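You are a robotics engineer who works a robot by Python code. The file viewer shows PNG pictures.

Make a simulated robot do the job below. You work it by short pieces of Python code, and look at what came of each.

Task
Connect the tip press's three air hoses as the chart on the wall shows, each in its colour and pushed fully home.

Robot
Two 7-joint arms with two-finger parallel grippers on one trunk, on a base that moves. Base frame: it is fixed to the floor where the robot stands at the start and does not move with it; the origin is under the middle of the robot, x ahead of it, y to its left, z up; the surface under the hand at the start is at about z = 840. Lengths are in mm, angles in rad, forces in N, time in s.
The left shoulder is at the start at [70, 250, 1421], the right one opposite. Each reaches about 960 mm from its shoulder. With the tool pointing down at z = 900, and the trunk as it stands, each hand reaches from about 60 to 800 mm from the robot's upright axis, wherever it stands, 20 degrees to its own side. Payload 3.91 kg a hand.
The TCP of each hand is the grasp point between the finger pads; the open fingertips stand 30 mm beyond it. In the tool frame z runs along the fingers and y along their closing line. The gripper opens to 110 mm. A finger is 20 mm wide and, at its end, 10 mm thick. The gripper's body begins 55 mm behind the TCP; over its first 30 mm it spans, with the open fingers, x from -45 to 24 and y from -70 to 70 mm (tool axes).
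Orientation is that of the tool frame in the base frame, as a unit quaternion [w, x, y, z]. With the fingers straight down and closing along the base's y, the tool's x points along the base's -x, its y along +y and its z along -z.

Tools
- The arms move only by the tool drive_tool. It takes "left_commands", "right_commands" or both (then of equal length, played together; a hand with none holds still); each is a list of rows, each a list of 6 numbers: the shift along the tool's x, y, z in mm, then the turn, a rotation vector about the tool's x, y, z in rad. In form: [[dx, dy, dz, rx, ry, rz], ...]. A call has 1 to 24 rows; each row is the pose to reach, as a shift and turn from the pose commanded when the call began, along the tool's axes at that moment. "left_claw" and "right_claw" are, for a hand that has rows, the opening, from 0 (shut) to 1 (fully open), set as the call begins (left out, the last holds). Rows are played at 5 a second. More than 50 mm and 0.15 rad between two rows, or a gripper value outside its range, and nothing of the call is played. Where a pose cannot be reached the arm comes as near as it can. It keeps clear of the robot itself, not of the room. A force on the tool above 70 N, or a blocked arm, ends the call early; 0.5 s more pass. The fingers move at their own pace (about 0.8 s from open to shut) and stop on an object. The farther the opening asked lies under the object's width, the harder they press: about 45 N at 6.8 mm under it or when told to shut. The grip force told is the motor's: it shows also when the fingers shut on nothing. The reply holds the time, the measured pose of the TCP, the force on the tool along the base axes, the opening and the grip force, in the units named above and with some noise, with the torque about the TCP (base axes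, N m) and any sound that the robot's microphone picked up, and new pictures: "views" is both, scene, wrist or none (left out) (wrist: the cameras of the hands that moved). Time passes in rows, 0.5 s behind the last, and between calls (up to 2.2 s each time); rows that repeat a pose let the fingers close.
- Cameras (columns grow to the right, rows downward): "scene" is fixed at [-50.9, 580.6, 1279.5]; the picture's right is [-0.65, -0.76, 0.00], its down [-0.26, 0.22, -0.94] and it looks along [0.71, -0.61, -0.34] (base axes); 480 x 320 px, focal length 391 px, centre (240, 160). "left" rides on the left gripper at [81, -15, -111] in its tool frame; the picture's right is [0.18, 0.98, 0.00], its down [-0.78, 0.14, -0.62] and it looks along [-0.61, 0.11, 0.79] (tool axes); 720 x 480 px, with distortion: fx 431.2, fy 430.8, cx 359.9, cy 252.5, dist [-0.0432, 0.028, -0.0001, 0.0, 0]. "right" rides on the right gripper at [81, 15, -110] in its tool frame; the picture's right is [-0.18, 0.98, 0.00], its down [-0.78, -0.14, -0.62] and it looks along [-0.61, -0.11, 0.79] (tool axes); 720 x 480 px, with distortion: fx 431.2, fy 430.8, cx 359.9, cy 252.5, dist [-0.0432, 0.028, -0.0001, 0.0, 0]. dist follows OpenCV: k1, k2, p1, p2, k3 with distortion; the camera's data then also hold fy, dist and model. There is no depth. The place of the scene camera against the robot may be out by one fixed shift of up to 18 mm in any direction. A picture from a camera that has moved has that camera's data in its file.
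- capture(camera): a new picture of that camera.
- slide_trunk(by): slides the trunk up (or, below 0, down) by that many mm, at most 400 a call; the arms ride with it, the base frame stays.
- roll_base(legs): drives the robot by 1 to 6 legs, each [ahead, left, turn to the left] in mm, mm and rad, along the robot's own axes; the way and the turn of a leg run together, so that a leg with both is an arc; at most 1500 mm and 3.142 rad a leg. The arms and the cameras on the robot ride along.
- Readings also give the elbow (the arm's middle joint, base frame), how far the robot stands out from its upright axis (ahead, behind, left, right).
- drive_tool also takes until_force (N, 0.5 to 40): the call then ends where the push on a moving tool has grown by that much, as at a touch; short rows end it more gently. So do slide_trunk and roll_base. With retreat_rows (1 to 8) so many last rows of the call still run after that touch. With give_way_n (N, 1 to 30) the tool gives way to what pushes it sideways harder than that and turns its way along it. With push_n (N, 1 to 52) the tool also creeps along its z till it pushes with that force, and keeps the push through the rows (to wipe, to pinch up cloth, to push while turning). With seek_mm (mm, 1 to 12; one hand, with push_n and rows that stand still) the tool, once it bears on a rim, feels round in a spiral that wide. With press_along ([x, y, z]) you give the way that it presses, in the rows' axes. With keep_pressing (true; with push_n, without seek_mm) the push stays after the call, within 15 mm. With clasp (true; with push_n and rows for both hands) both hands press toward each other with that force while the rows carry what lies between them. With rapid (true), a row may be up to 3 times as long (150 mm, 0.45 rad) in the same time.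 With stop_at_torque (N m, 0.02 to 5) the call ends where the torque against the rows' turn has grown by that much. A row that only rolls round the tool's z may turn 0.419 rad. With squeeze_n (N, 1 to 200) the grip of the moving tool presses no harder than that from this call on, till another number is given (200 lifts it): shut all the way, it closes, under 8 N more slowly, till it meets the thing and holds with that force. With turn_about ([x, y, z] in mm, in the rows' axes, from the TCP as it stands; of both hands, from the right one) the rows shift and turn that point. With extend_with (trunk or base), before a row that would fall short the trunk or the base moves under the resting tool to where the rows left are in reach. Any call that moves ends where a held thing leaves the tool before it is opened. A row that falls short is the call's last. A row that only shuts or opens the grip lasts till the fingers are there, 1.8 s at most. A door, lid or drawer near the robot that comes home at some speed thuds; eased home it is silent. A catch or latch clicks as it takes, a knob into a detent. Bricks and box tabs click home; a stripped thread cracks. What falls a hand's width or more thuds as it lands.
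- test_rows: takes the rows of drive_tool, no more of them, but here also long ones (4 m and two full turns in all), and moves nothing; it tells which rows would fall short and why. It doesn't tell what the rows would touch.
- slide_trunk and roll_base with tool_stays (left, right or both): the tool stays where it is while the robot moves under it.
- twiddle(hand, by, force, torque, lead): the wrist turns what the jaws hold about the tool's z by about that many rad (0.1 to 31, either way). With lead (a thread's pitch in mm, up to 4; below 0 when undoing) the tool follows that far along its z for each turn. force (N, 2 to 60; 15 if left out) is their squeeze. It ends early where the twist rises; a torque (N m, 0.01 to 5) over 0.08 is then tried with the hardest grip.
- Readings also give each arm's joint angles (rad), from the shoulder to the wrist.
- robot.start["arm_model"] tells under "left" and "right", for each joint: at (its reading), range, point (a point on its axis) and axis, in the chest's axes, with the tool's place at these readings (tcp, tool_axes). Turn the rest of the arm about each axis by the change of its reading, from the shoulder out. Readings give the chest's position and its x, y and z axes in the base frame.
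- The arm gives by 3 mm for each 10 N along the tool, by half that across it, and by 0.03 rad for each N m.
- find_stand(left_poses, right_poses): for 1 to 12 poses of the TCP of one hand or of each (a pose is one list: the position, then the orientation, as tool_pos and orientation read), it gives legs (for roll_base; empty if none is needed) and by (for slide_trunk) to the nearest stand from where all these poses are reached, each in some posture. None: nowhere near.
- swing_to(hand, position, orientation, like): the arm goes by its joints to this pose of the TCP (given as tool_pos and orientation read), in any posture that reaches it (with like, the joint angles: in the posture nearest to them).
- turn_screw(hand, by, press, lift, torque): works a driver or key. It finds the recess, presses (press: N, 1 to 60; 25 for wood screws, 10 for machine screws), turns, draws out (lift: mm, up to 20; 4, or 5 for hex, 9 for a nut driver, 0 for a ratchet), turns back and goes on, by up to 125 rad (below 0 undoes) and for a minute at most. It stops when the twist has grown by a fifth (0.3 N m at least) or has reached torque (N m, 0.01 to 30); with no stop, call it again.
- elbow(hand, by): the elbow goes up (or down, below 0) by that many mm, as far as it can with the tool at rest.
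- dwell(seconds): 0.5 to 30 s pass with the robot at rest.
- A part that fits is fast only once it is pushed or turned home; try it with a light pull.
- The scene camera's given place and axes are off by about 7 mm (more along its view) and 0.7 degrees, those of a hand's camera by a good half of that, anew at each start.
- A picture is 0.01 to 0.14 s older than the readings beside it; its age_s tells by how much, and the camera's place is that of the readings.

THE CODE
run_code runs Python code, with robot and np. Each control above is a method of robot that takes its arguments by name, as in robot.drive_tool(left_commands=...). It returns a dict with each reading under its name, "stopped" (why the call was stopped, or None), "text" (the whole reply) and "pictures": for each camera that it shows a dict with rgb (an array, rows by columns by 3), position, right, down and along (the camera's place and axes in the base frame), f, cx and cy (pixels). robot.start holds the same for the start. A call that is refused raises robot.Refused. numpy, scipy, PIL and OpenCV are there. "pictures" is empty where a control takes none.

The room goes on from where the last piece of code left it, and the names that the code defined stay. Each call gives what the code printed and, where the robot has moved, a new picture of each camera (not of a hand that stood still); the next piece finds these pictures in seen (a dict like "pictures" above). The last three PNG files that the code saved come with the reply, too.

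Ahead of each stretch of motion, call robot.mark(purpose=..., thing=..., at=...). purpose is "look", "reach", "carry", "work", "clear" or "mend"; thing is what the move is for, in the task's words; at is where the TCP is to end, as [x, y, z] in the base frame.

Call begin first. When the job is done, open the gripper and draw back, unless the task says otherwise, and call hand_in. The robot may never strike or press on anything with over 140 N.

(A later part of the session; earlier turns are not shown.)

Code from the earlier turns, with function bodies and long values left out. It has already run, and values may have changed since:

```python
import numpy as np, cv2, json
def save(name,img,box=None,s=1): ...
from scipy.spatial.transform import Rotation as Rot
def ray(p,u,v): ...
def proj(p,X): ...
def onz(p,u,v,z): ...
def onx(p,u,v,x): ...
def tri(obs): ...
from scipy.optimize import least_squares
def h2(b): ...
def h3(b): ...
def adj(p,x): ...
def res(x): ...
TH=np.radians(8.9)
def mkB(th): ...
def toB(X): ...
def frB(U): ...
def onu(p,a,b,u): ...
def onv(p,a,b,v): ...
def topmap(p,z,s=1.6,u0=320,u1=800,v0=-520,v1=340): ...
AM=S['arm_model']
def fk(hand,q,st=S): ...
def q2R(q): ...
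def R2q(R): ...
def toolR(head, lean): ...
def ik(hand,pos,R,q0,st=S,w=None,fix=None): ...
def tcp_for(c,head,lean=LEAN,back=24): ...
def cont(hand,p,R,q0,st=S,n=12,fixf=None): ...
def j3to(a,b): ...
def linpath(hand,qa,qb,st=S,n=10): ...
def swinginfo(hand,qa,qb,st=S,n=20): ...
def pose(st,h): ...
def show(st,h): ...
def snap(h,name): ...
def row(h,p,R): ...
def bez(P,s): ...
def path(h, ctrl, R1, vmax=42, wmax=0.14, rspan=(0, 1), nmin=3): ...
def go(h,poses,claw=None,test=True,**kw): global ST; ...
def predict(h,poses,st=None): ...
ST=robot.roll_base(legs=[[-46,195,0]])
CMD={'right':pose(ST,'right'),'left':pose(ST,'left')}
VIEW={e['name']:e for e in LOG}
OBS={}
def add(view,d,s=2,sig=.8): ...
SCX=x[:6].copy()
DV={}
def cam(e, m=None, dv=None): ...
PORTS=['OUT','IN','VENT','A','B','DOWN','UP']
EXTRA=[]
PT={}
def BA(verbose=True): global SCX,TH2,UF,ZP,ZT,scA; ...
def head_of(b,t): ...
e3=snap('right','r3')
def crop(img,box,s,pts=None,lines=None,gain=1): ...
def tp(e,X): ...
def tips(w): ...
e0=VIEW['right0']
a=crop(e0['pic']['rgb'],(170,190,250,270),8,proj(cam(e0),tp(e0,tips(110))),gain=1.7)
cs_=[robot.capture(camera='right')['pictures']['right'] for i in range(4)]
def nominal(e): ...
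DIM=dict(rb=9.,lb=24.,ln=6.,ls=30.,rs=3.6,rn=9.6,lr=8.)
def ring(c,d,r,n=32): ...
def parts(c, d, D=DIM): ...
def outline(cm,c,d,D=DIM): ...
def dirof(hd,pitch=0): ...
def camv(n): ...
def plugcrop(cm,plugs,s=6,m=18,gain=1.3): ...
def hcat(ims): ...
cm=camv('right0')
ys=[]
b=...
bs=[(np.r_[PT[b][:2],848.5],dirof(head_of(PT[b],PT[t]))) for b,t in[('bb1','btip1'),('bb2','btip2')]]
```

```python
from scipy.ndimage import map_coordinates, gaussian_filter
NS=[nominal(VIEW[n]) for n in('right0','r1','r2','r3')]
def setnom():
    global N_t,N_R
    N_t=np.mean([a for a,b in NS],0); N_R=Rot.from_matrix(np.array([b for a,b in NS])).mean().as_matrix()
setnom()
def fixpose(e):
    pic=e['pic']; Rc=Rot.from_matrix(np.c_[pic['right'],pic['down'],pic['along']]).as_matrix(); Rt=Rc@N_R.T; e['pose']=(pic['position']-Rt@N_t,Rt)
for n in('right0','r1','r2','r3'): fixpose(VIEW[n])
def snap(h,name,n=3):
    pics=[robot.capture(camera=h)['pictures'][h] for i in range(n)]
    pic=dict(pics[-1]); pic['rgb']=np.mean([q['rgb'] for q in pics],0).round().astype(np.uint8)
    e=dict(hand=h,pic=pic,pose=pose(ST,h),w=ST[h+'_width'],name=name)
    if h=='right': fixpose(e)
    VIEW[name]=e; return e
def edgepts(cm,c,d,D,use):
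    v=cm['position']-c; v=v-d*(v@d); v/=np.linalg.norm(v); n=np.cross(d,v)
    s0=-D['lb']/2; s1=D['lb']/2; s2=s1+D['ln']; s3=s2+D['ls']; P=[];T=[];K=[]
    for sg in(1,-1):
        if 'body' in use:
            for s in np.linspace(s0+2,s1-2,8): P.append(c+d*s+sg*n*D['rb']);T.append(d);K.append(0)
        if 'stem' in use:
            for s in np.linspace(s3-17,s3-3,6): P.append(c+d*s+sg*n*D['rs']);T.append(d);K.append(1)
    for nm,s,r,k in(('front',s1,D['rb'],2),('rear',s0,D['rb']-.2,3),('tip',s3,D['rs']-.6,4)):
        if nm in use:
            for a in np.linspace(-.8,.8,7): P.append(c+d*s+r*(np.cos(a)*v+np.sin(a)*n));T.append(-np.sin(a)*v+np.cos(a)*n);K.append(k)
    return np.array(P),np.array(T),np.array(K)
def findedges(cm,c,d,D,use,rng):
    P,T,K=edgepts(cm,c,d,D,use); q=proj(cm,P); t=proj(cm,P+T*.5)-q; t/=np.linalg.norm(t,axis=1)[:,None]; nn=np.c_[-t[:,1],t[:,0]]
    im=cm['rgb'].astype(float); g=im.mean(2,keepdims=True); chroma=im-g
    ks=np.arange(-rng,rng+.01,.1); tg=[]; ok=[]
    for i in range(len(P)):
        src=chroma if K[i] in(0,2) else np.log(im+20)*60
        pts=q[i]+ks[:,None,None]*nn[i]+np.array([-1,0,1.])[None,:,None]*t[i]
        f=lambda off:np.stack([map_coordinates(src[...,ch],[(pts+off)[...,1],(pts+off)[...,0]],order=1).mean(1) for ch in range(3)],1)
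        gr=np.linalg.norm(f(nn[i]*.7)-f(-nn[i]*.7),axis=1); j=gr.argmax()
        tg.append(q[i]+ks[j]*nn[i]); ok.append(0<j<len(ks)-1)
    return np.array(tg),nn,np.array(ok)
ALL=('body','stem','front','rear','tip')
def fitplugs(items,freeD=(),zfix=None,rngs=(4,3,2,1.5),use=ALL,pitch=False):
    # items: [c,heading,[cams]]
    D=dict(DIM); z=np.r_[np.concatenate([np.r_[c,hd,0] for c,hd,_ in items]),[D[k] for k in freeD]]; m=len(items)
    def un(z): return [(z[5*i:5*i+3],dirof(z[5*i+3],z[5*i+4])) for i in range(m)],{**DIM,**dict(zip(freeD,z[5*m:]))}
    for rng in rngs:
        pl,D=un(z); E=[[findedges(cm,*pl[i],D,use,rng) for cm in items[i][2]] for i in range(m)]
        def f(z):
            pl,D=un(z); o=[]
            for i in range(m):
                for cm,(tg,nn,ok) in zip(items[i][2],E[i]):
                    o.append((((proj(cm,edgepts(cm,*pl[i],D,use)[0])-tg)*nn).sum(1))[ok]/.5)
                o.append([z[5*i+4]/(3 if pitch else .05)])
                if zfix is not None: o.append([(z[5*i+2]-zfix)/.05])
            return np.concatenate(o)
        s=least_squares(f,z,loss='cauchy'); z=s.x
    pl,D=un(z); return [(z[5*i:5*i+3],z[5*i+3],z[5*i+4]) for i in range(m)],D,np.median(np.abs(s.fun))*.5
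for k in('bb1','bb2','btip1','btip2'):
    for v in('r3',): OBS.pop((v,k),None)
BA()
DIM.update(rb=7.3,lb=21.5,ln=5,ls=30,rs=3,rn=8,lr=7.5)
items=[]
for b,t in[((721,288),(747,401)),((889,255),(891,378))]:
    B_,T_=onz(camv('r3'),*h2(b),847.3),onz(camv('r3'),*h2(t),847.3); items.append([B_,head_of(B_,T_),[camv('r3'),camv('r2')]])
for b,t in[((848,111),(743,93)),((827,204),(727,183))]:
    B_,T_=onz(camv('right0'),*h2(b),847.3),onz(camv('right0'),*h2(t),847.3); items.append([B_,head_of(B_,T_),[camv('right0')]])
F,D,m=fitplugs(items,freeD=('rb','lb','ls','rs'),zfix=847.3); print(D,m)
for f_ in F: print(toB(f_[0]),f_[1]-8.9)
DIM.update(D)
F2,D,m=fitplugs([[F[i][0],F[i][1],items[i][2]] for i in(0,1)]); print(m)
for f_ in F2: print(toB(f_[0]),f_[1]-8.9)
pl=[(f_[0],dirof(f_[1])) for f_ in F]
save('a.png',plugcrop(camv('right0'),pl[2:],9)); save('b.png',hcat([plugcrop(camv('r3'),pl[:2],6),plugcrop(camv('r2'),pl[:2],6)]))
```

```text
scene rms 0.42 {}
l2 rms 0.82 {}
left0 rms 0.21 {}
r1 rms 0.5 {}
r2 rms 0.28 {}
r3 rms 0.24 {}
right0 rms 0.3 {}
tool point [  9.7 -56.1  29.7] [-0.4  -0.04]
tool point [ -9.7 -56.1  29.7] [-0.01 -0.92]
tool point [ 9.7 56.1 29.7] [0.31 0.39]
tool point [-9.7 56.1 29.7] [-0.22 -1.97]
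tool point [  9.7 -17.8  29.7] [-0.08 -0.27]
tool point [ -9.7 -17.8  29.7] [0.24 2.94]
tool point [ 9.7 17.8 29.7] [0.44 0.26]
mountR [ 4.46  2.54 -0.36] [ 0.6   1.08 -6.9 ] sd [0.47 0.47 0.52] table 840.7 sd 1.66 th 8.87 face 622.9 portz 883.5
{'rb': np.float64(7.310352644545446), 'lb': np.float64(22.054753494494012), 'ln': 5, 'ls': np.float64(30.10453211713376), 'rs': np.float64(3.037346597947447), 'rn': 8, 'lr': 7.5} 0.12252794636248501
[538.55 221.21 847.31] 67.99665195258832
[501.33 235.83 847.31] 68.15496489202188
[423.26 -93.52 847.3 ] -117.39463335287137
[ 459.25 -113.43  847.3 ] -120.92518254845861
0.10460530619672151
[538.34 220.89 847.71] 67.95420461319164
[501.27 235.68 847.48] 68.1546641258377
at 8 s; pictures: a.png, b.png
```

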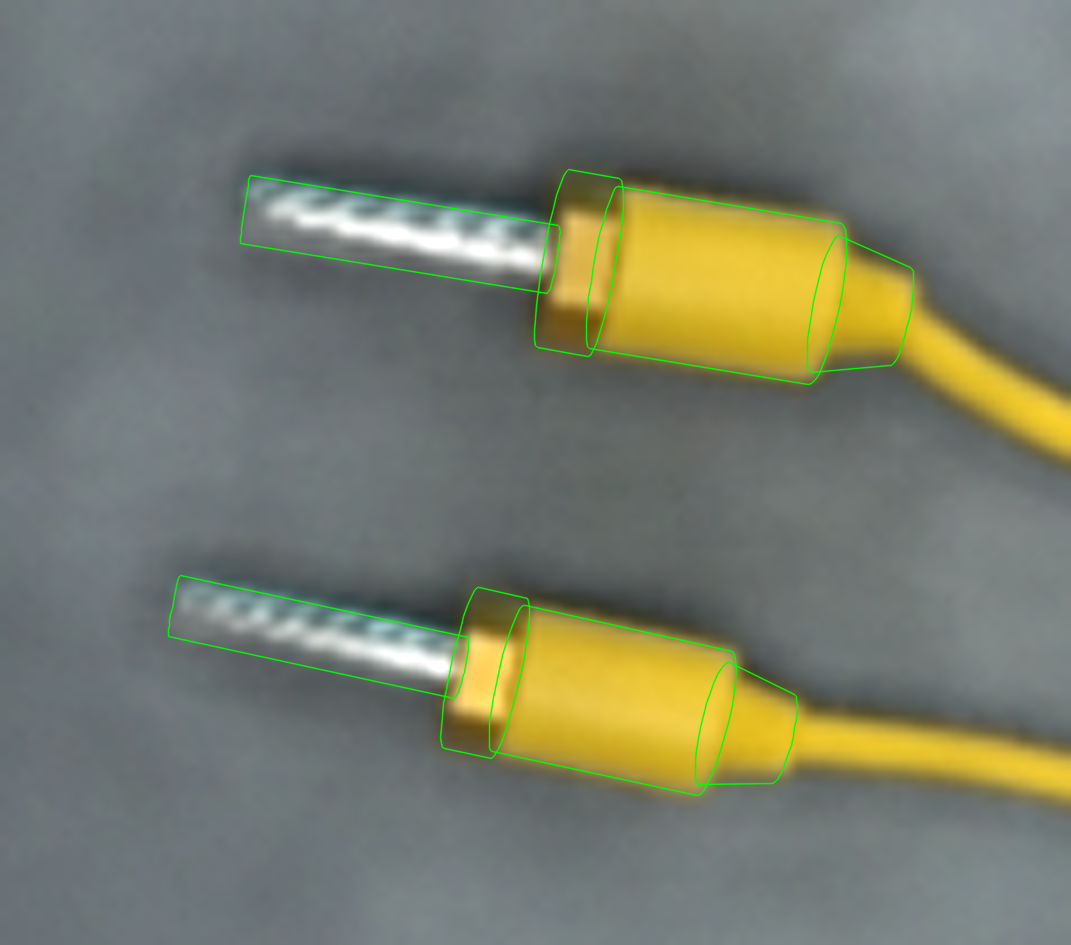

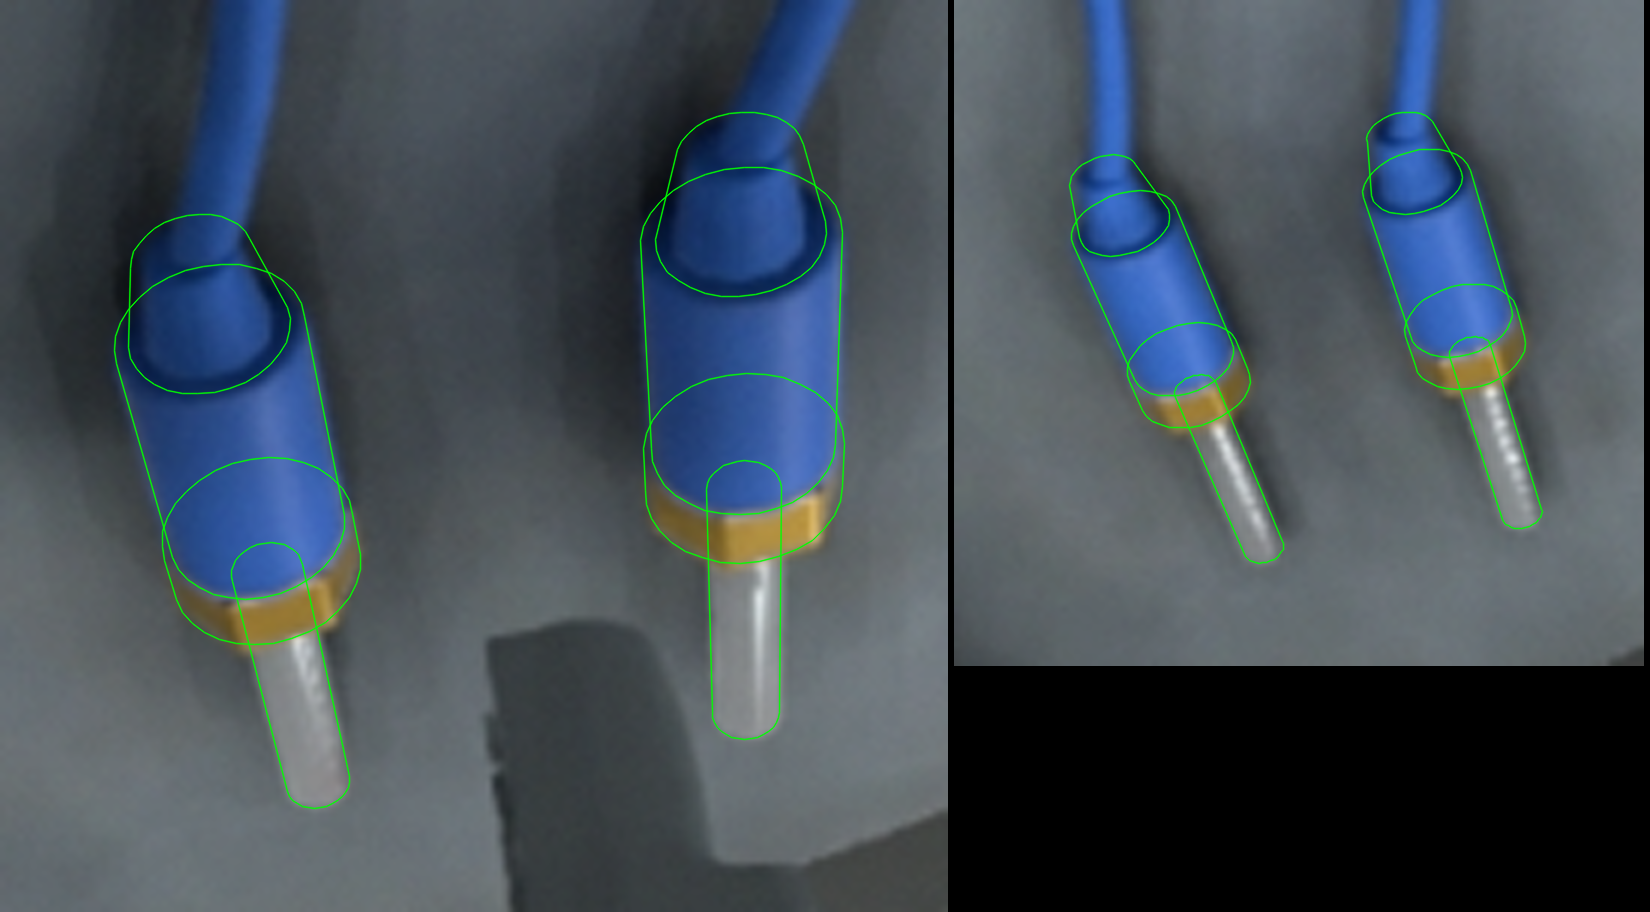

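```python
LEAN=18; ZAX=847.5
def grip_pose(c,hd,lean=None,clear=1.4,shift=-1.0):
    lean=lean or LEAN; R=toolR(hd,lean); l=np.radians(lean)
    above=7.4-(clear+10*np.sin(l)); back=30-above/np.cos(l)
    return np.array(c)+dirof(hd)*shift-R[:,2]*back,R
PC,PH=F2[0][0].copy(),F2[0][1]; PC[2]=ZAX
p,R=grip_pose(PC,PH); print(toB(p))
ps=path('right',[p+[0,0,25],p],R,vmax=22,rspan=(0,.6))
go('right',ps+[ps[-1]]*1)
e=snap('right','r4'); print('pose by picture',toB(e['pose'][0]),Rot.from_matrix(R.T@e['pose'][1]).as_rotvec()*1000)
F4,_,m=fitplugs([[PC,PH,[cam(e)]]],zfix=ZAX,use=('stem','front','rear','tip')); print(toB(F4[0][0]),F4[0][1]-8.9,m, 'in tool',e['pose'][1].T@(F4[0][0]-e['pose'][0]))
save('a.png',plugcrop(cam(e),[(PC,dirof(PH))],6,40))
```

```text
[534.84 212.25 873.12]
stopped: None | t 9.9 | tcpB [538.25 209.85 874.6 ] | F(B) [ 0.75 -1.03  0.1 ] M [-0.02, 0.0, 0.01] | w 33.4 0.1 | elbowB [ 387.15 -110.63 1282.4 ] | q [1.253, 0.026, -2.157, 1.239, 1.41, -0.604, 0.024]
["right joints allow a turn about the tool's z of: [3.142, -2.967]"]
pose by picture [535.81 210.76 872.97] [-4.68  0.17  2.39]
[537.18 220.62 847.5 ] 68.12973723798397 0.13683374441734217 in tool [-1.31  2.31 27.22]
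at 10 s; pictures: scene, right, a.png
```

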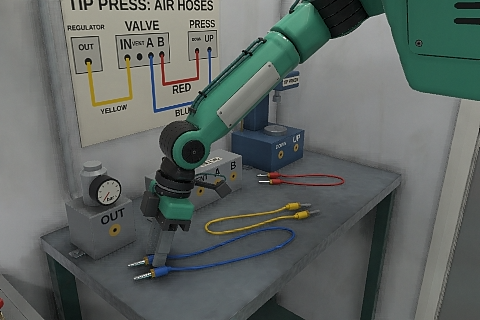

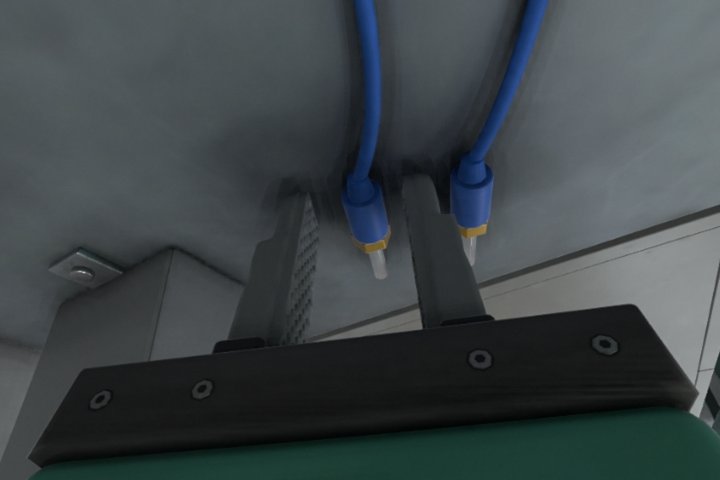

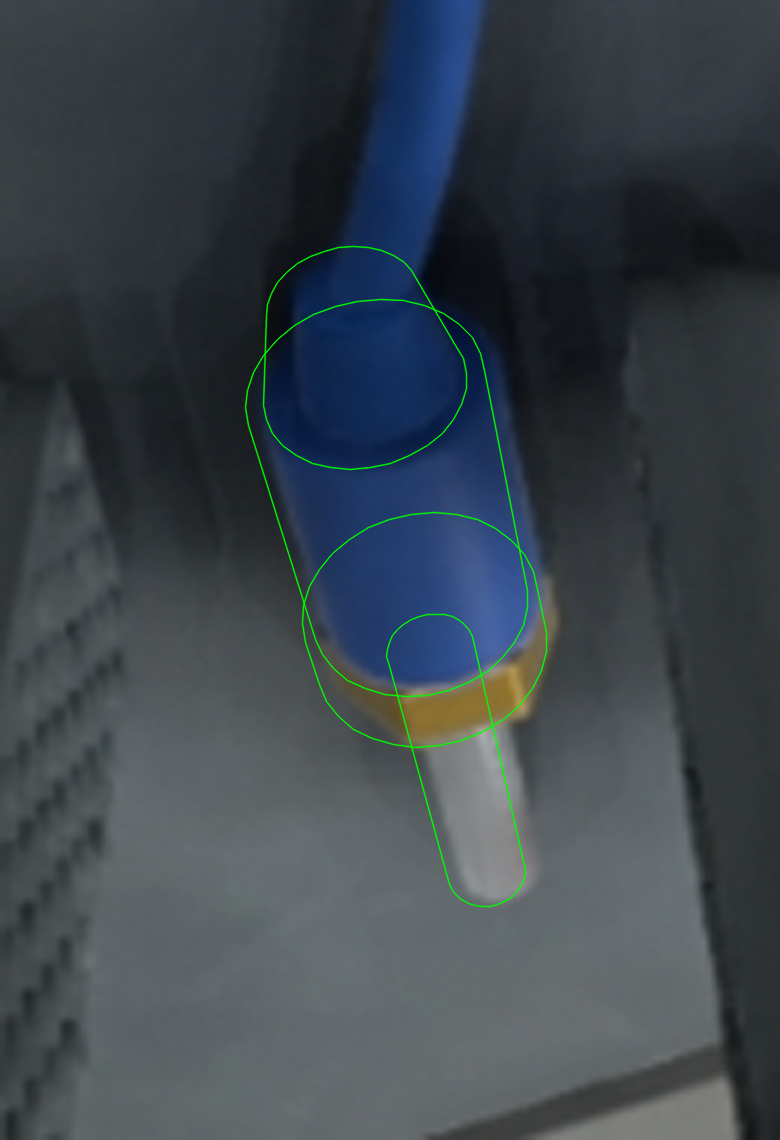

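```python
print(VIEW['r4']['pic']['position'],seen['right']['position'],VIEW['r4']['pic']['age_s'])
e=snap('right','r4'); print(e['pic']['position'],'pose by picture',toB(e['pose'][0]),Rot.from_matrix(R.T@e['pose'][1]).as_rotvec()*1000)
print(nominal(dict(pose=pose(ST,'right'),pic=e['pic'])), Rot.from_matrix(R.T@pose(ST,'right')[1]).as_rotvec()*1000)
F4,_,m=fitplugs([[PC,PH,[cam(e)]]],zfix=ZAX,use=('stem','front','rear','tip')); print(toB(F4[0][0]),F4[0][1]-8.9,m, 'in tool',e['pose'][1].T@(F4[0][0]-e['pose'][0]))
print(ST['text'])
add('r4',{'regBR':(173,246),'screwRegR':(84,275),'regFootA':(81,248),'regFootB':(48,270)},1,1)
for k in('regBR','screwRegR','regFootA','regFootB'): print(k,proj(cam(e),PT[k]))
save('a.png',crop(e['pic']['rgb'],(30,225,200,305),7,proj(cam(e),np.array([PT[k] for k in('regBR','screwRegR','regFootA','regFootB')])),gain=1.6))
```

```text
[459.2 185.1 953.7] [459.2 185.1 953.7] 0.028
[459.2 185.1 953.7] pose by picture [535.81 210.76 872.97] [-4.68  0.17  2.39]
(array([  81.9 ,   15.37, -109.78]), array([[-0.18, -0.78, -0.6 ],
       [ 0.98, -0.14, -0.11],
       [-0.  , -0.61,  0.79]])) [-5.74 -0.87  3.85]
[537.1  220.68 847.5 ] 67.9694994176741 0.14750644591943715 in tool [-1.34  2.4  27.23]
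time_s: 9.9
left_tool_pos: [567.9, 562.9, 1185.8]
left_orientation: [-0.001, 0.0, 1.0, -0.001]
left_ft_force: [-0.1, 0.4, -0.1]
left_moment: [0.0, 0.0, 0.02]
left_width: 109.9
left_grip_force: 0.0
left_joint angles: [1.3, 0.988, -1.299, 1.656, 1.426, -1.625, 0.646]
left_elbow: [251.8, 768.7, 1359.8]
right_tool_pos: [499.3, 290.6, 874.6]
right_orientation: [0.121, -0.613, 0.775, 0.1]
right_ft_force: [0.9, -0.9, 0.1]
right_moment: [-0.02, 0.0, 0.01]
right_width: 33.4
right_grip_force: 0.1
right_joint angles: [1.253, 0.026, -2.157, 1.239, 1.41, -0.604, 0.024]
right_elbow: [399.6, -49.4, 1282.4]
right joints allow a turn about the tool's z of: [3.142, -2.967]
trunk travel left (down, up): [-855.0, 85.0]
robot x, y, heading: [-45.6, 199.6, -0.003]
stands out: [666.0, 290.0, 655.0, 325.0]
chest position: [-39.8, 197.6, 1419.5]
chest axes: [[1.0, -0.0017, -0.0042], [0.0017, 1.0, -0.0016], [0.0042, 0.0016, 1.0]]
regBR [171.4  248.45]
screwRegR [ 80.57 273.7 ]
regFootA [ 78.31 248.89]
regFootB [ 44.99 270.86]
at 10 s; pictures: a.png
```

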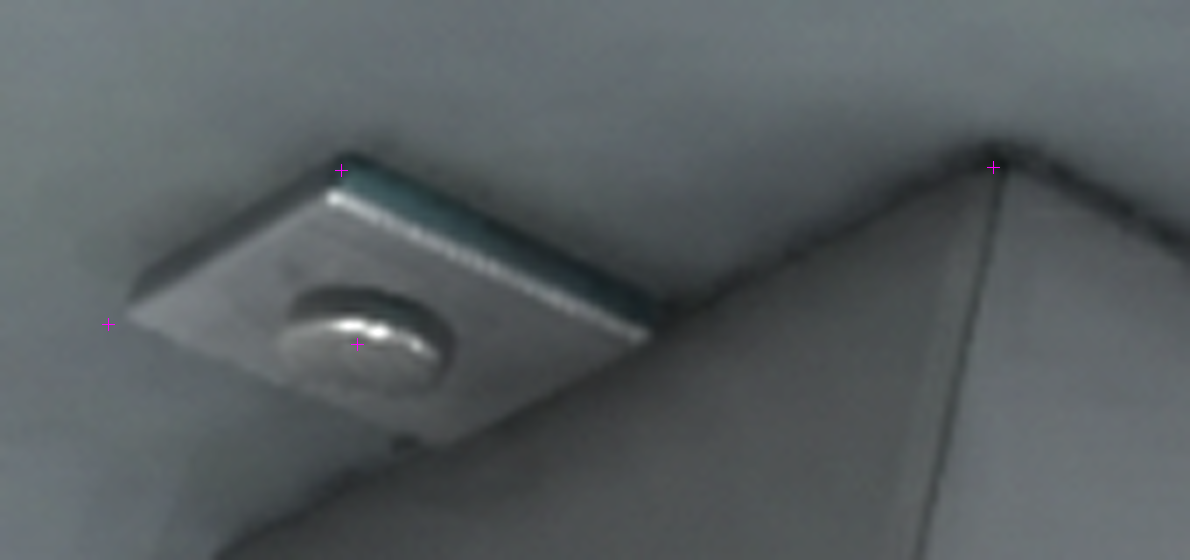

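```python
for k in('regBR','screwRegR','regFootA','regFootB'): OBS.pop(('r4',k))
def shut(h='right'):
    global ST
    ST=robot.drive_tool(**{h+'_commands':[[0,0,0,0,0,0]],h+'_claw':0}); show(ST,h)
shut()
def held(name,c0=None,show_=True,lean=None):
    # pose of the held plug in the tool frame
    lean=lean or LEAN
    e=snap('right',name); cm=cam(e); pt,Rt=e['pose']; l=np.radians(lean)
    c0=np.array([-1.3,0,27.2]) if c0 is None else c0
    def un(z):
        a=l+z[3]; d=np.array([-np.cos(a),z[4],np.sin(a)]); return pt+Rt@z[:3],Rt@d/np.linalg.norm(d)
    z0=np.r_[c0,0,0]; z=z0.copy(); use=('stem','front','rear','tip')
    for rng in(5,3,2,1.5):
        tg,nn,ok=findedges(cm,*un(z),DIM,use,rng)
        s=least_squares(lambda z:np.r_[(((proj(cm,edgepts(cm,*un(z),DIM,use)[0])-tg)*nn).sum(1))[ok]/.5,(z-z0)/[1.5,.5,.5,.04,.02]],z,loss='cauchy'); z=s.x
    c,d=un(z); ct,dt=Rt.T@(c-pt),Rt.T@d; tip=ct+dt*(DIM['lb']/2+DIM['ln']+DIM['ls'])
    print('held: centre',ct,'pitch up',np.degrees(-z[3]).round(2),'yaw',np.degrees(z[4]).round(2),'tip',tip,'res',np.median(np.abs(s.fun)).round(2))
    if show_: save('a.png',plugcrop(cm,[(c,d)],6,45))
    return e,ct,dt,tip
e,HC,HD,HT=held('r5')
```

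```text
stopped: None | t 10.6 | tcpB [538.19 210.17 874.6 ] | F(B) [-0.43 -1.45  1.  ] M [0.0, -0.02, 0.01] | w 13.4 45.0 | elbowB [ 388.88 -111.2  1282.6 ] | q [1.253, 0.026, -2.157, 1.239, 1.412, -0.606, 0.023]
held: centre [-1.58  0.3  27.27] pitch up 1.12 yaw -0.91 tip [-45.72  -0.44  40.66] res 0.5
at 11 s; pictures: scene, right, a.png
```

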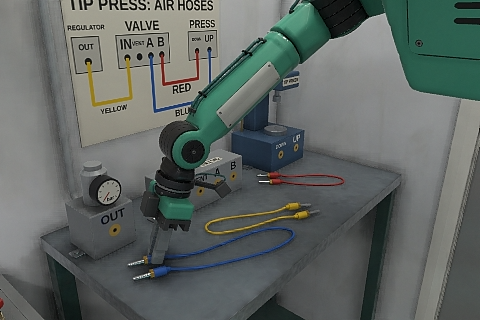

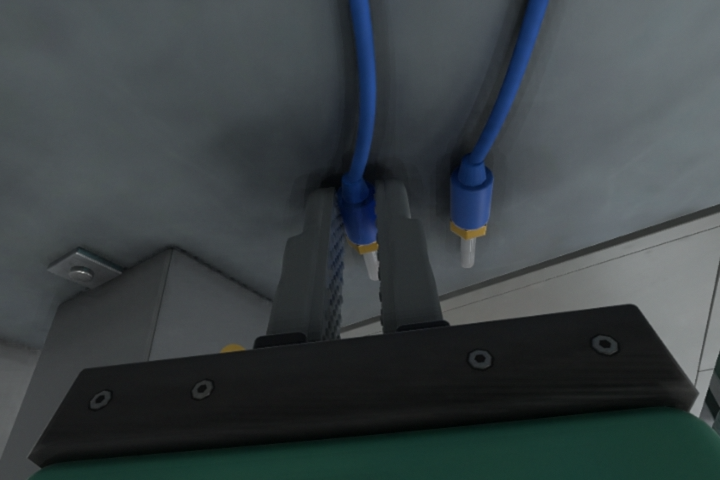

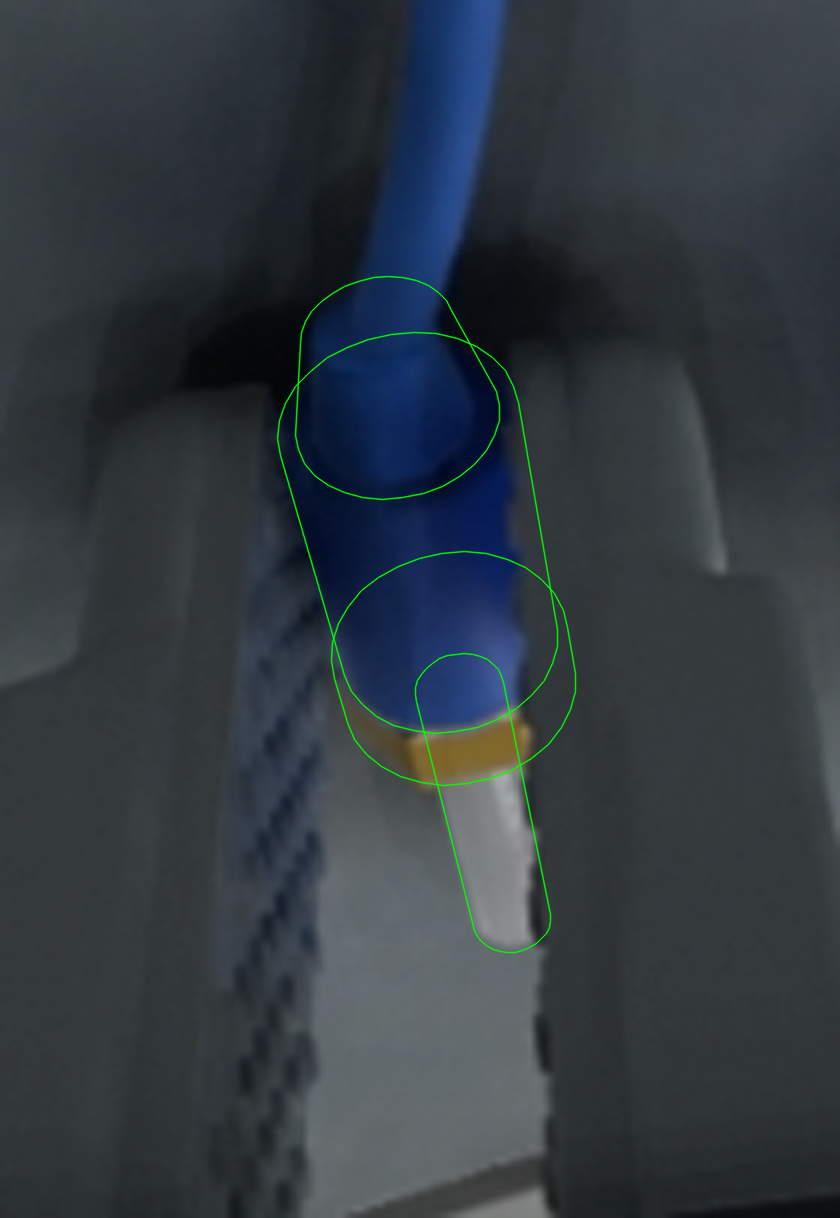

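```python
for n in('left0','l2'): print(n,nominal(VIEW[n])[0])
NB=np.array([np.cos(TH),np.sin(TH),0])
def port_pose(port,gap,tip,lean=None,pitch=0):
    R=toolR(np.degrees(TH),(lean or LEAN)-pitch); return np.array(port)-NB*gap-R@tip,R
print(toB(PT['UP']))
p,R=port_pose(PT['UP'],22,np.array([-45.4,0,41.2])); print(toB(p))
p0=CMD['right'][0]
ps=path('right',[p0+frB([5,-10,130]),frB([565,50,1060]),frB([540,-300,1040]),frB([515,-385,940]),p],R,vmax=38,rspan=(0.06,0.6))
print(len(ps)); pr=predict('right',ps)
for (a,b),q in zip(ps[::2],pr[::2]): print(toB(a).round(),q)
print(robot.test_rows(right_commands=[row('right',*x) for x in ps])['text'])
```

```text
left0 [  81.75  -13.76 -111.01]
l2 [  80.42  -14.62 -111.31]
[ 622.67 -378.05  883.54]
[ 544.76 -378.05  908.69]
20
[536. 210. 890.] [   1.28    0.03   -2.15    1.27    1.41   -0.62    0.04    0.    391.26 -113.99 1293.42]
[541. 176. 950.] [   1.4     0.14   -2.13    1.45    1.34   -0.67    0.28    0.    395.41 -156.82 1341.27]
[545. 113. 989.] [   1.48    0.29   -2.13    1.61    1.25   -0.72    0.55    0.    381.3  -213.47 1372.65]
[ 547.   42. 1008.] [   1.52    0.44   -2.12    1.7     1.18   -0.76    0.75    0.    355.02 -267.59 1389.08]
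[ 546.  -32. 1016.] [   1.53    0.58   -2.13    1.75    1.13   -0.79    0.91    0.    322.07 -314.07 1396.72]
[ 544. -106. 1016.] [   1.54    0.71   -2.14    1.76    1.1    -0.81    1.04    0.    287.07 -351.01 1398.7 ]
[ 541. -180. 1008.] [   1.54    0.82   -2.16    1.71    1.13   -0.77    0.99    0.    252.13 -379.89 1399.67]
[ 537. -252.  992.] [   1.53    0.91   -2.19    1.62    1.22   -0.68    0.78    0.    222.22 -399.68 1397.19]
[ 533. -322.  966.] [   1.48    0.96   -2.19    1.48    1.37   -0.59    0.54    0.    204.25 -408.95 1385.39]
[ 537. -375.  923.] [   1.35    0.93   -2.14    1.27    1.57   -0.51    0.26    0.    206.9  -403.08 1354.51]
every row is in reach
at 11 s; pictures: scene
```

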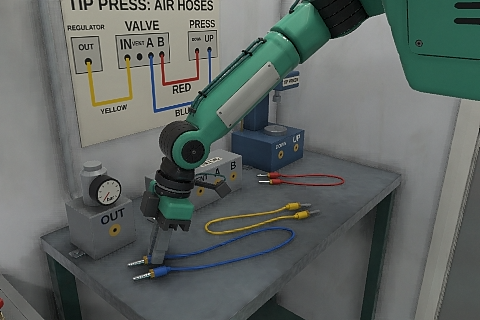

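```python
def worst_elbow(p,R,st,dz=0):
    sh=toB(np.array(st['chest position'])+np.array(st['chest axes']).T@np.array(AM['right']['point'][1])+[0,0,dz]); wr=toB(p-R[:,2]*190)
    a,b=400.,370.; D=np.linalg.norm(wr-sh); n=(wr-sh)/D; t=(a*a-b*b+D*D)/(2*D); r=np.sqrt(max(a*a-t*t,0))
    return round(sh[1]+n[1]*t-r*np.sqrt(1-n[1]**2)),round(D)
m=np.array(AM['right']['point']); print(np.linalg.norm(m[3]-m[1]),np.linalg.norm(m[5]-m[3]))
print([worst_elbow(*x,ST) for x in ps[8:]])
keep=CMD['right']; CMD['right']=(keep[0]+[0,0,75],keep[1])
ps=path('right',[CMD['right'][0]+frB([10,-60,60]),frB([570,-50,1030]),frB([555,-290,970]),frB([530,-385,925]),p],R,vmax=38,rspan=(0.0,0.6))
CMD['right']=keep
print([(toB(x[0]).round().tolist(),worst_elbow(*x,ST,75)) for x in ps[5:]])
for k,(c_,h_) in {'red2':(frB([600,-232,847]),56),'red1':(frB([571,-202,847]),58),'OUT':(frB([607,243,883]),9),'UP':(frB([607,-378,883]),9),'DOWN':(frB([607,-298,883]),9)}.items(): print(k,worst_elbow(*grip_pose(c_,h_),ST,75))
```

```text
400.52751466035386 370.55917206297835
[(-335, 525), (-353, 523), (-367, 523), (-380, 527), (-393, 535), (-402, 546), (-410, 559), (-414, 576), (-416, 596), (-415, 619), (-408, 644), (-400, 658)]
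[([552.0, 24.0, 997.0], (-281, 583)), ([553.0, -13.0, 997.0], (-300, 579)), ([554.0, -50.0, 996.0], (-317, 578)), ([554.0, -87.0, 993.0], (-332, 580)), ([554.0, -124.0, 988.0], (-344, 584)), ([553.0, -161.0, 983.0], (-355, 591)), ([552.0, -197.0, 976.0], (-365, 601)), ([550.0, -233.0, 969.0], (-373, 614)), ([548.0, -269.0, 959.0], (-379, 628)), ([545.0, -305.0, 949.0], (-382, 645)), ([542.0, -340.0, 936.0], (-382, 665)), ([541.0, -369.0, 921.0], (-377, 685)), ([545.0, -378.0, 909.0], (-369, 699))]
red2 (-289, 731)
red1 (-310, 703)
OUT (-16, 727)
UP (-327, 736)
DOWN (-329, 705)
at 11 s; pictures: none, as the robot has not moved
```

```python
robot.mark(purpose='carry',thing='blue hose, first plug, to press UP',at=p.tolist())
b4=pose(ST,'right')[0]
ST=robot.slide_trunk(by=75); show(ST,'right'); print(ST['chest position'],ST['trunk travel left (down, up)'])
CMD['right']=pose(ST,'right'); CMD['left']=pose(ST,'left')
assert ST['right_width']>12
ps=path('right',[CMD['right'][0]+frB([10,-60,60]),frB([570,-50,1030]),frB([555,-290,970]),frB([530,-385,925]),p],R,vmax=38,rspan=(0.0,0.6))
go('right',ps); print(ST['stands out'],ST['chest position'])
e,HC,HD,HT=held('r6')
print('pose by picture',toB(e['pose'][0]),'cmd',toB(p),nominal(dict(pose=pose(ST,'right'),pic=e['pic']))[0])
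```

```text
stopped: None | t 12.1 | tcpB [537.53 210.47 949.4 ] | F(B) [0.52 0.12 0.2 ] M [-0.01, -0.01, 0.01] | w 13.4 44.7 | elbowB [ 385.37 -107.11 1359.4 ] | q [1.25, 0.026, -2.155, 1.236, 1.412, -0.606, 0.021]
[-38.7, 198.0, 1494.9] [-930.0, 10.0]
stopped: None | t 17.2 | tcpB [ 544.18 -376.63  909.4 ] | F(B) [-0.09  0.72  0.3 ] M [0.01, 0.03, -0.03] | w 13.4 45.0 | elbowB [ 223.15 -373.82 1357.1 ] | q [1.105, 0.815, -1.986, 1.019, 1.641, -0.443, 0.105]
["right joints allow a turn about the tool's z of: [3.142, -2.967]"]
[668.0, 290.0, 653.0, 608.0] [-39.8, 195.4, 1494.3]
held: centre [-1.16 -0.01 27.21] pitch up 1.45 yaw 0.03 tip [-45.38   0.01  40.35] res 0.38
pose by picture [ 544.18 -375.29  909.02] cmd [ 544.76 -378.05  908.69] [  81.57   14.54 -110.8 ]
at 18 s; pictures: scene, right, left, a.png
```

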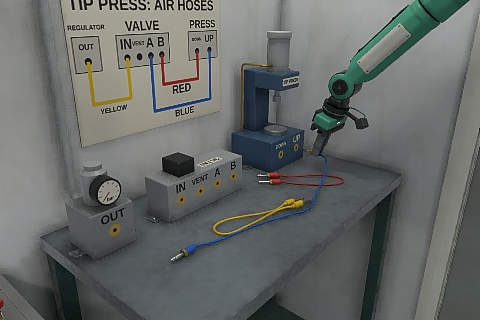

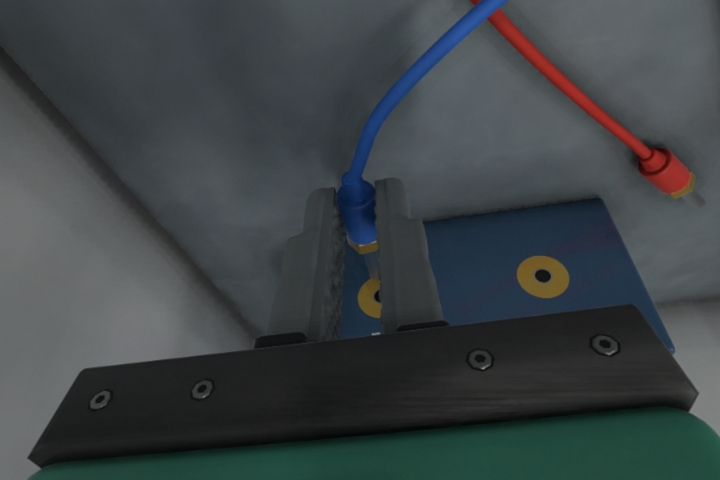

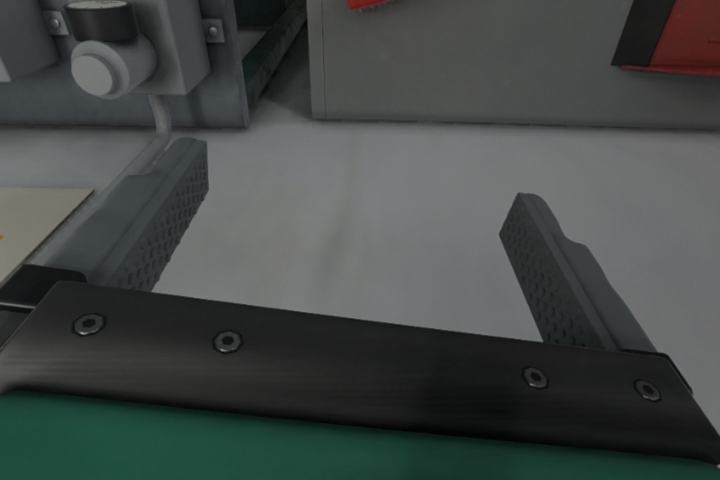

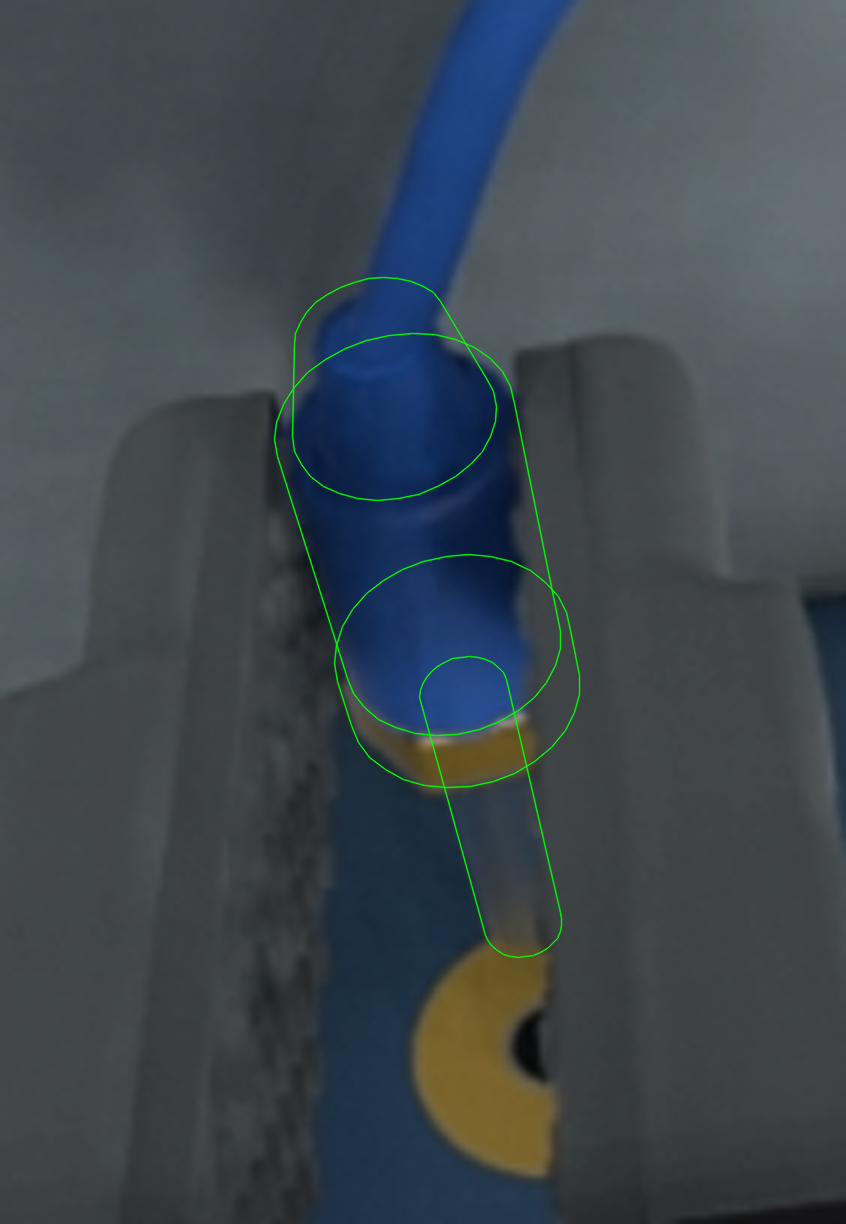

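```python
VB=np.array([-np.sin(TH),np.cos(TH),0]); ZB=np.array([0,0,1.])
RR=11.5
def ringfit(cm,C,r=None,occl=None,freer=False,rngs=(9,4,2)):
    r=r or RR; im=cm['rgb'].astype(float); br=(im[...,0]+im[...,1])/2-im[...,2]
    t=np.linspace(0,2*np.pi,72,endpoint=False); U=np.cos(t)[:,None]*VB+np.sin(t)[:,None]*ZB; z=np.array([0,0,r],float)
    P=lambda z:C+z[0]*VB+z[1]*ZB+z[2]*U
    for rng in rngs:
        q=proj(cm,P(z)); nn=proj(cm,P(z+[0,0,.5]))-q; tt=np.roll(q,-1,0)-np.roll(q,1,0); n2=np.c_[tt[:,1],-tt[:,0]]; n2/=np.linalg.norm(n2,axis=1)[:,None]; nn=n2*np.sign((n2*nn).sum(1))[:,None]
        ks=np.arange(-rng,rng+.01,.1); pts=q[:,None]+ks[None,:,None]*nn[:,None]
        f=lambda o:map_coordinates(br,[(pts+o*nn[:,None])[...,1],(pts+o*nn[:,None])[...,0]],order=1)
        g=f(-.7)-f(.7); j=g.argmax(1); tg=pts[np.arange(72),j]; ok=(g.max(1)>15)&(j>0)&(j<len(ks)-1)
        if occl is not None: ok&=~occl(tg)
        s=least_squares(lambda z:np.r_[((proj(cm,P(z))-tg)*nn).sum(1)[ok]/.3,(z[2]-r)/(3 if freer else .01)],z,loss='cauchy'); z=s.x
    return C+z[0]*VB+z[1]*ZB,z[2],ok.sum(),proj(cm,P(z))
fing=lambda q:((q[:,0]>377)&(q[:,0]<447))|((q[:,0]>262)&(q[:,0]<347))|((q[:,1]<283)&(q[:,0]>362)&(q[:,0]<400))
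cm=cam(e)
CD,r,n,qd=ringfit(cm,PT['DOWN'],freer=True); print(toB(CD),r,n); RR=r
CU,r,n,qu=ringfit(cm,PT['UP'],occl=fing); print(toB(CU),r,n)
for k in('IN','B','DOWN','UP'): C_,r,n,_=ringfit(camv('right0'),PT[k],freer=True,rngs=(3,2)); print(k,toB(C_),r,n); OBS[('right0',k)]=(*proj(camv('right0'),C_),.4)
for k in('IN','VENT','A'): C_,r,n,_=ringfit(camv('r1'),PT[k],freer=True,rngs=(3,2)); print(k,toB(C_),r,n); OBS[('r1',k)]=(*proj(camv('r1'),C_),.4)
C_,r,n,_=ringfit(camv('r2'),PT['OUT'],freer=True,rngs=(3,2)); print(toB(C_),r,n); OBS[('r2','OUT')]=(*proj(camv('r2'),C_),.4)
OBS[('r6','DOWN')]=(*proj(cm,CD),.4); OBS[('r6','UP')]=(*proj(cm,CU),.6)
BA()
for k in PORTS: print(k,toB(PT[k]))
save('a.png',crop(cm['rgb'],(320,180,620,340),5,lines=[qd,qu],gain=1.5))
sp=robot.capture(camera='scene')['pictures']['scene']; save('b.png',topmap(adj(sp,SCX),845))
```

```text
[ 622.72 -294.65  883.4 ] 12.166849409331537 72
[ 622.67 -375.34  883.52] 12.16632084286803 25
IN [622.88  78.98 882.79] 11.893844086780565 72
B [622.7  -91.81 883.26] 11.902850580009632 72
DOWN [ 622.72 -297.66  883.49] 12.07575367631296 72
UP [ 622.67 -378.1   883.61] 12.007452359454238 72
IN [622.88  79.06 883.98] 11.858880449861626 72
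VENT [622.92  21.82 883.84] 11.925289434093592 72
A [622.89 -34.37 883.71] 11.960797395264404 72
[623.03 243.5  883.85] 11.940558869347049 72
scene rms 0.42 {}
l2 rms 0.82 {}
left0 rms 0.2 {}
r1 rms 0.52 {}
r2 rms 0.28 {}
r3 rms 0.24 {}
r6 rms 0.06 {}
right0 rms 0.28 {}
tool point [  9.7 -56.1  29.7] [-0.64  0.05]
tool point [ -9.7 -56.1  29.7] [-0.21 -0.75]
tool point [ 9.7 56.1 29.7] [0.52 0.17]
tool point [-9.7 56.1 29.7] [-0.04 -2.13]
tool point [  9.7 -17.8  29.7] [-0.12 -0.29]
tool point [ -9.7 -17.8  29.7] [0.22 3.  ]
tool point [ 9.7 17.8 29.7] [0.55 0.14]
mountR [ 4.28  2.23 -0.22] [-1.23  1.42 -7.03] sd [0.47 0.43 0.51] table 841.6 sd 1.3 th 8.78 face 621.4 portz 884.6
OUT [621.93 243.07 884.54]
IN [621.58  78.94 884.53]
VENT [621.55  21.8  884.59]
A [621.44 -34.21 884.58]
B [621.19 -91.1  884.48]
DOWN [ 620.84 -295.68  884.56]
UP [ 620.7  -375.52  884.6 ]
at 18 s; pictures: a.png, b.png
```

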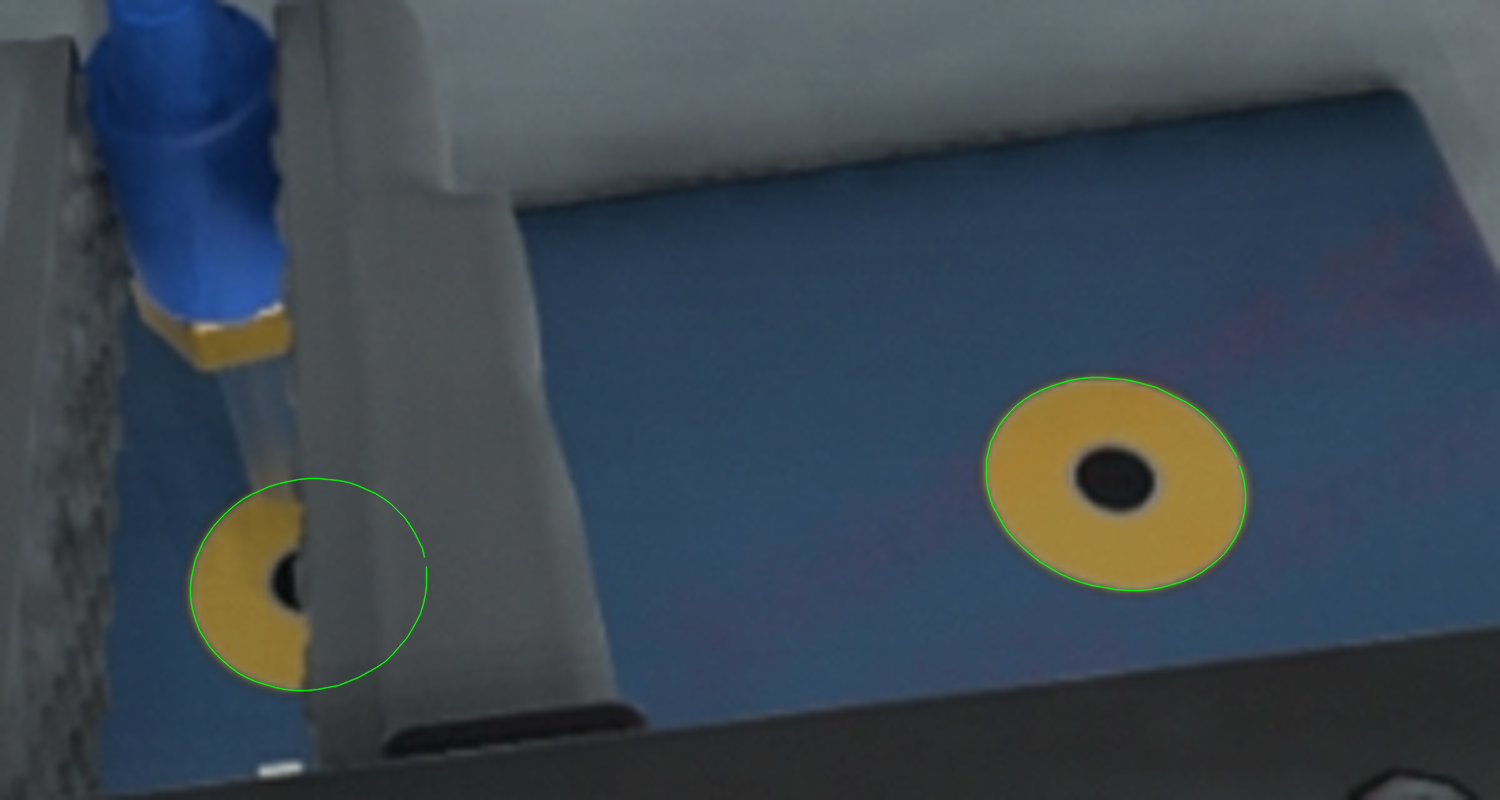

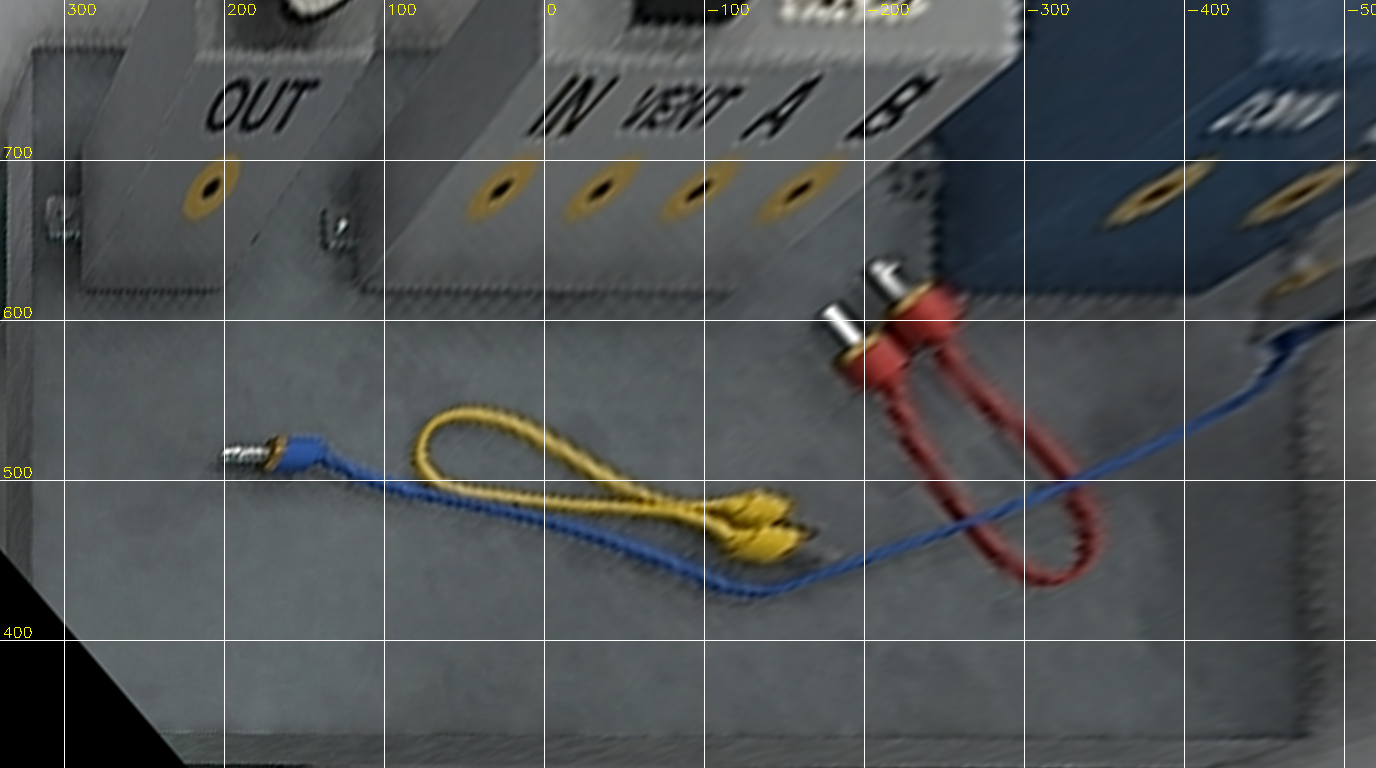

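```python
RR=12.0
def extra(st): return [l for l in st['text'].split('\n') if not l.startswith(('left_','right_','time_s','trunk travel','robot x','stands','chest','right joints'))]
def tipB(st,tip): 
    p_,R_=pose(st,'right'); return toB(p_+R_@tip)
before=pose(ST,'right')[0]
ax=CMD['right'][1].T@NB
robot.mark(purpose='work',thing='blue hose, first plug, into press UP',at=(before+NB*51).tolist())
ST=robot.drive_tool(right_commands=[[0]*6]*3,push_n=25,seek_mm=4,press_along=ax.tolist())
show(ST,'right'); print(extra(ST)); print('went',toB(pose(ST,'right')[0]-before))
e=snap('right','r7'); print('by picture',toB(e['pose'][0]))
save('a.png',crop(e['pic']['rgb'],(300,160,430,300),8,gain=1.5))
```

```text
stopped: stopped in row 3 (right hand): it sank and bears again, or is held from two sides; the commanded pose is now the measured one | t 24.6 | tcpB [ 595.25 -376.93  912.5 ] | F(B) [-5.95  0.12  3.7 ] M [0.02, 0.06, 0.02] | w 13.4 45.0 | elbowB [ 264.69 -323.14 1328.7 ] | q [1.056, 0.637, -1.815, 0.668, 1.829, -0.696, -0.19]
['the right tool went since the first touch: [22.3, 3.0, 2.0]', 'heard: snap', 'stopped in row 3 (right hand): it sank and bears again, or is held from two sides; the commanded pose is now the measured one']
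went [51.07 -0.3   3.1 ]
by picture [ 597.49 -377.17  911.12]
at 25 s; pictures: scene, right, a.png
```

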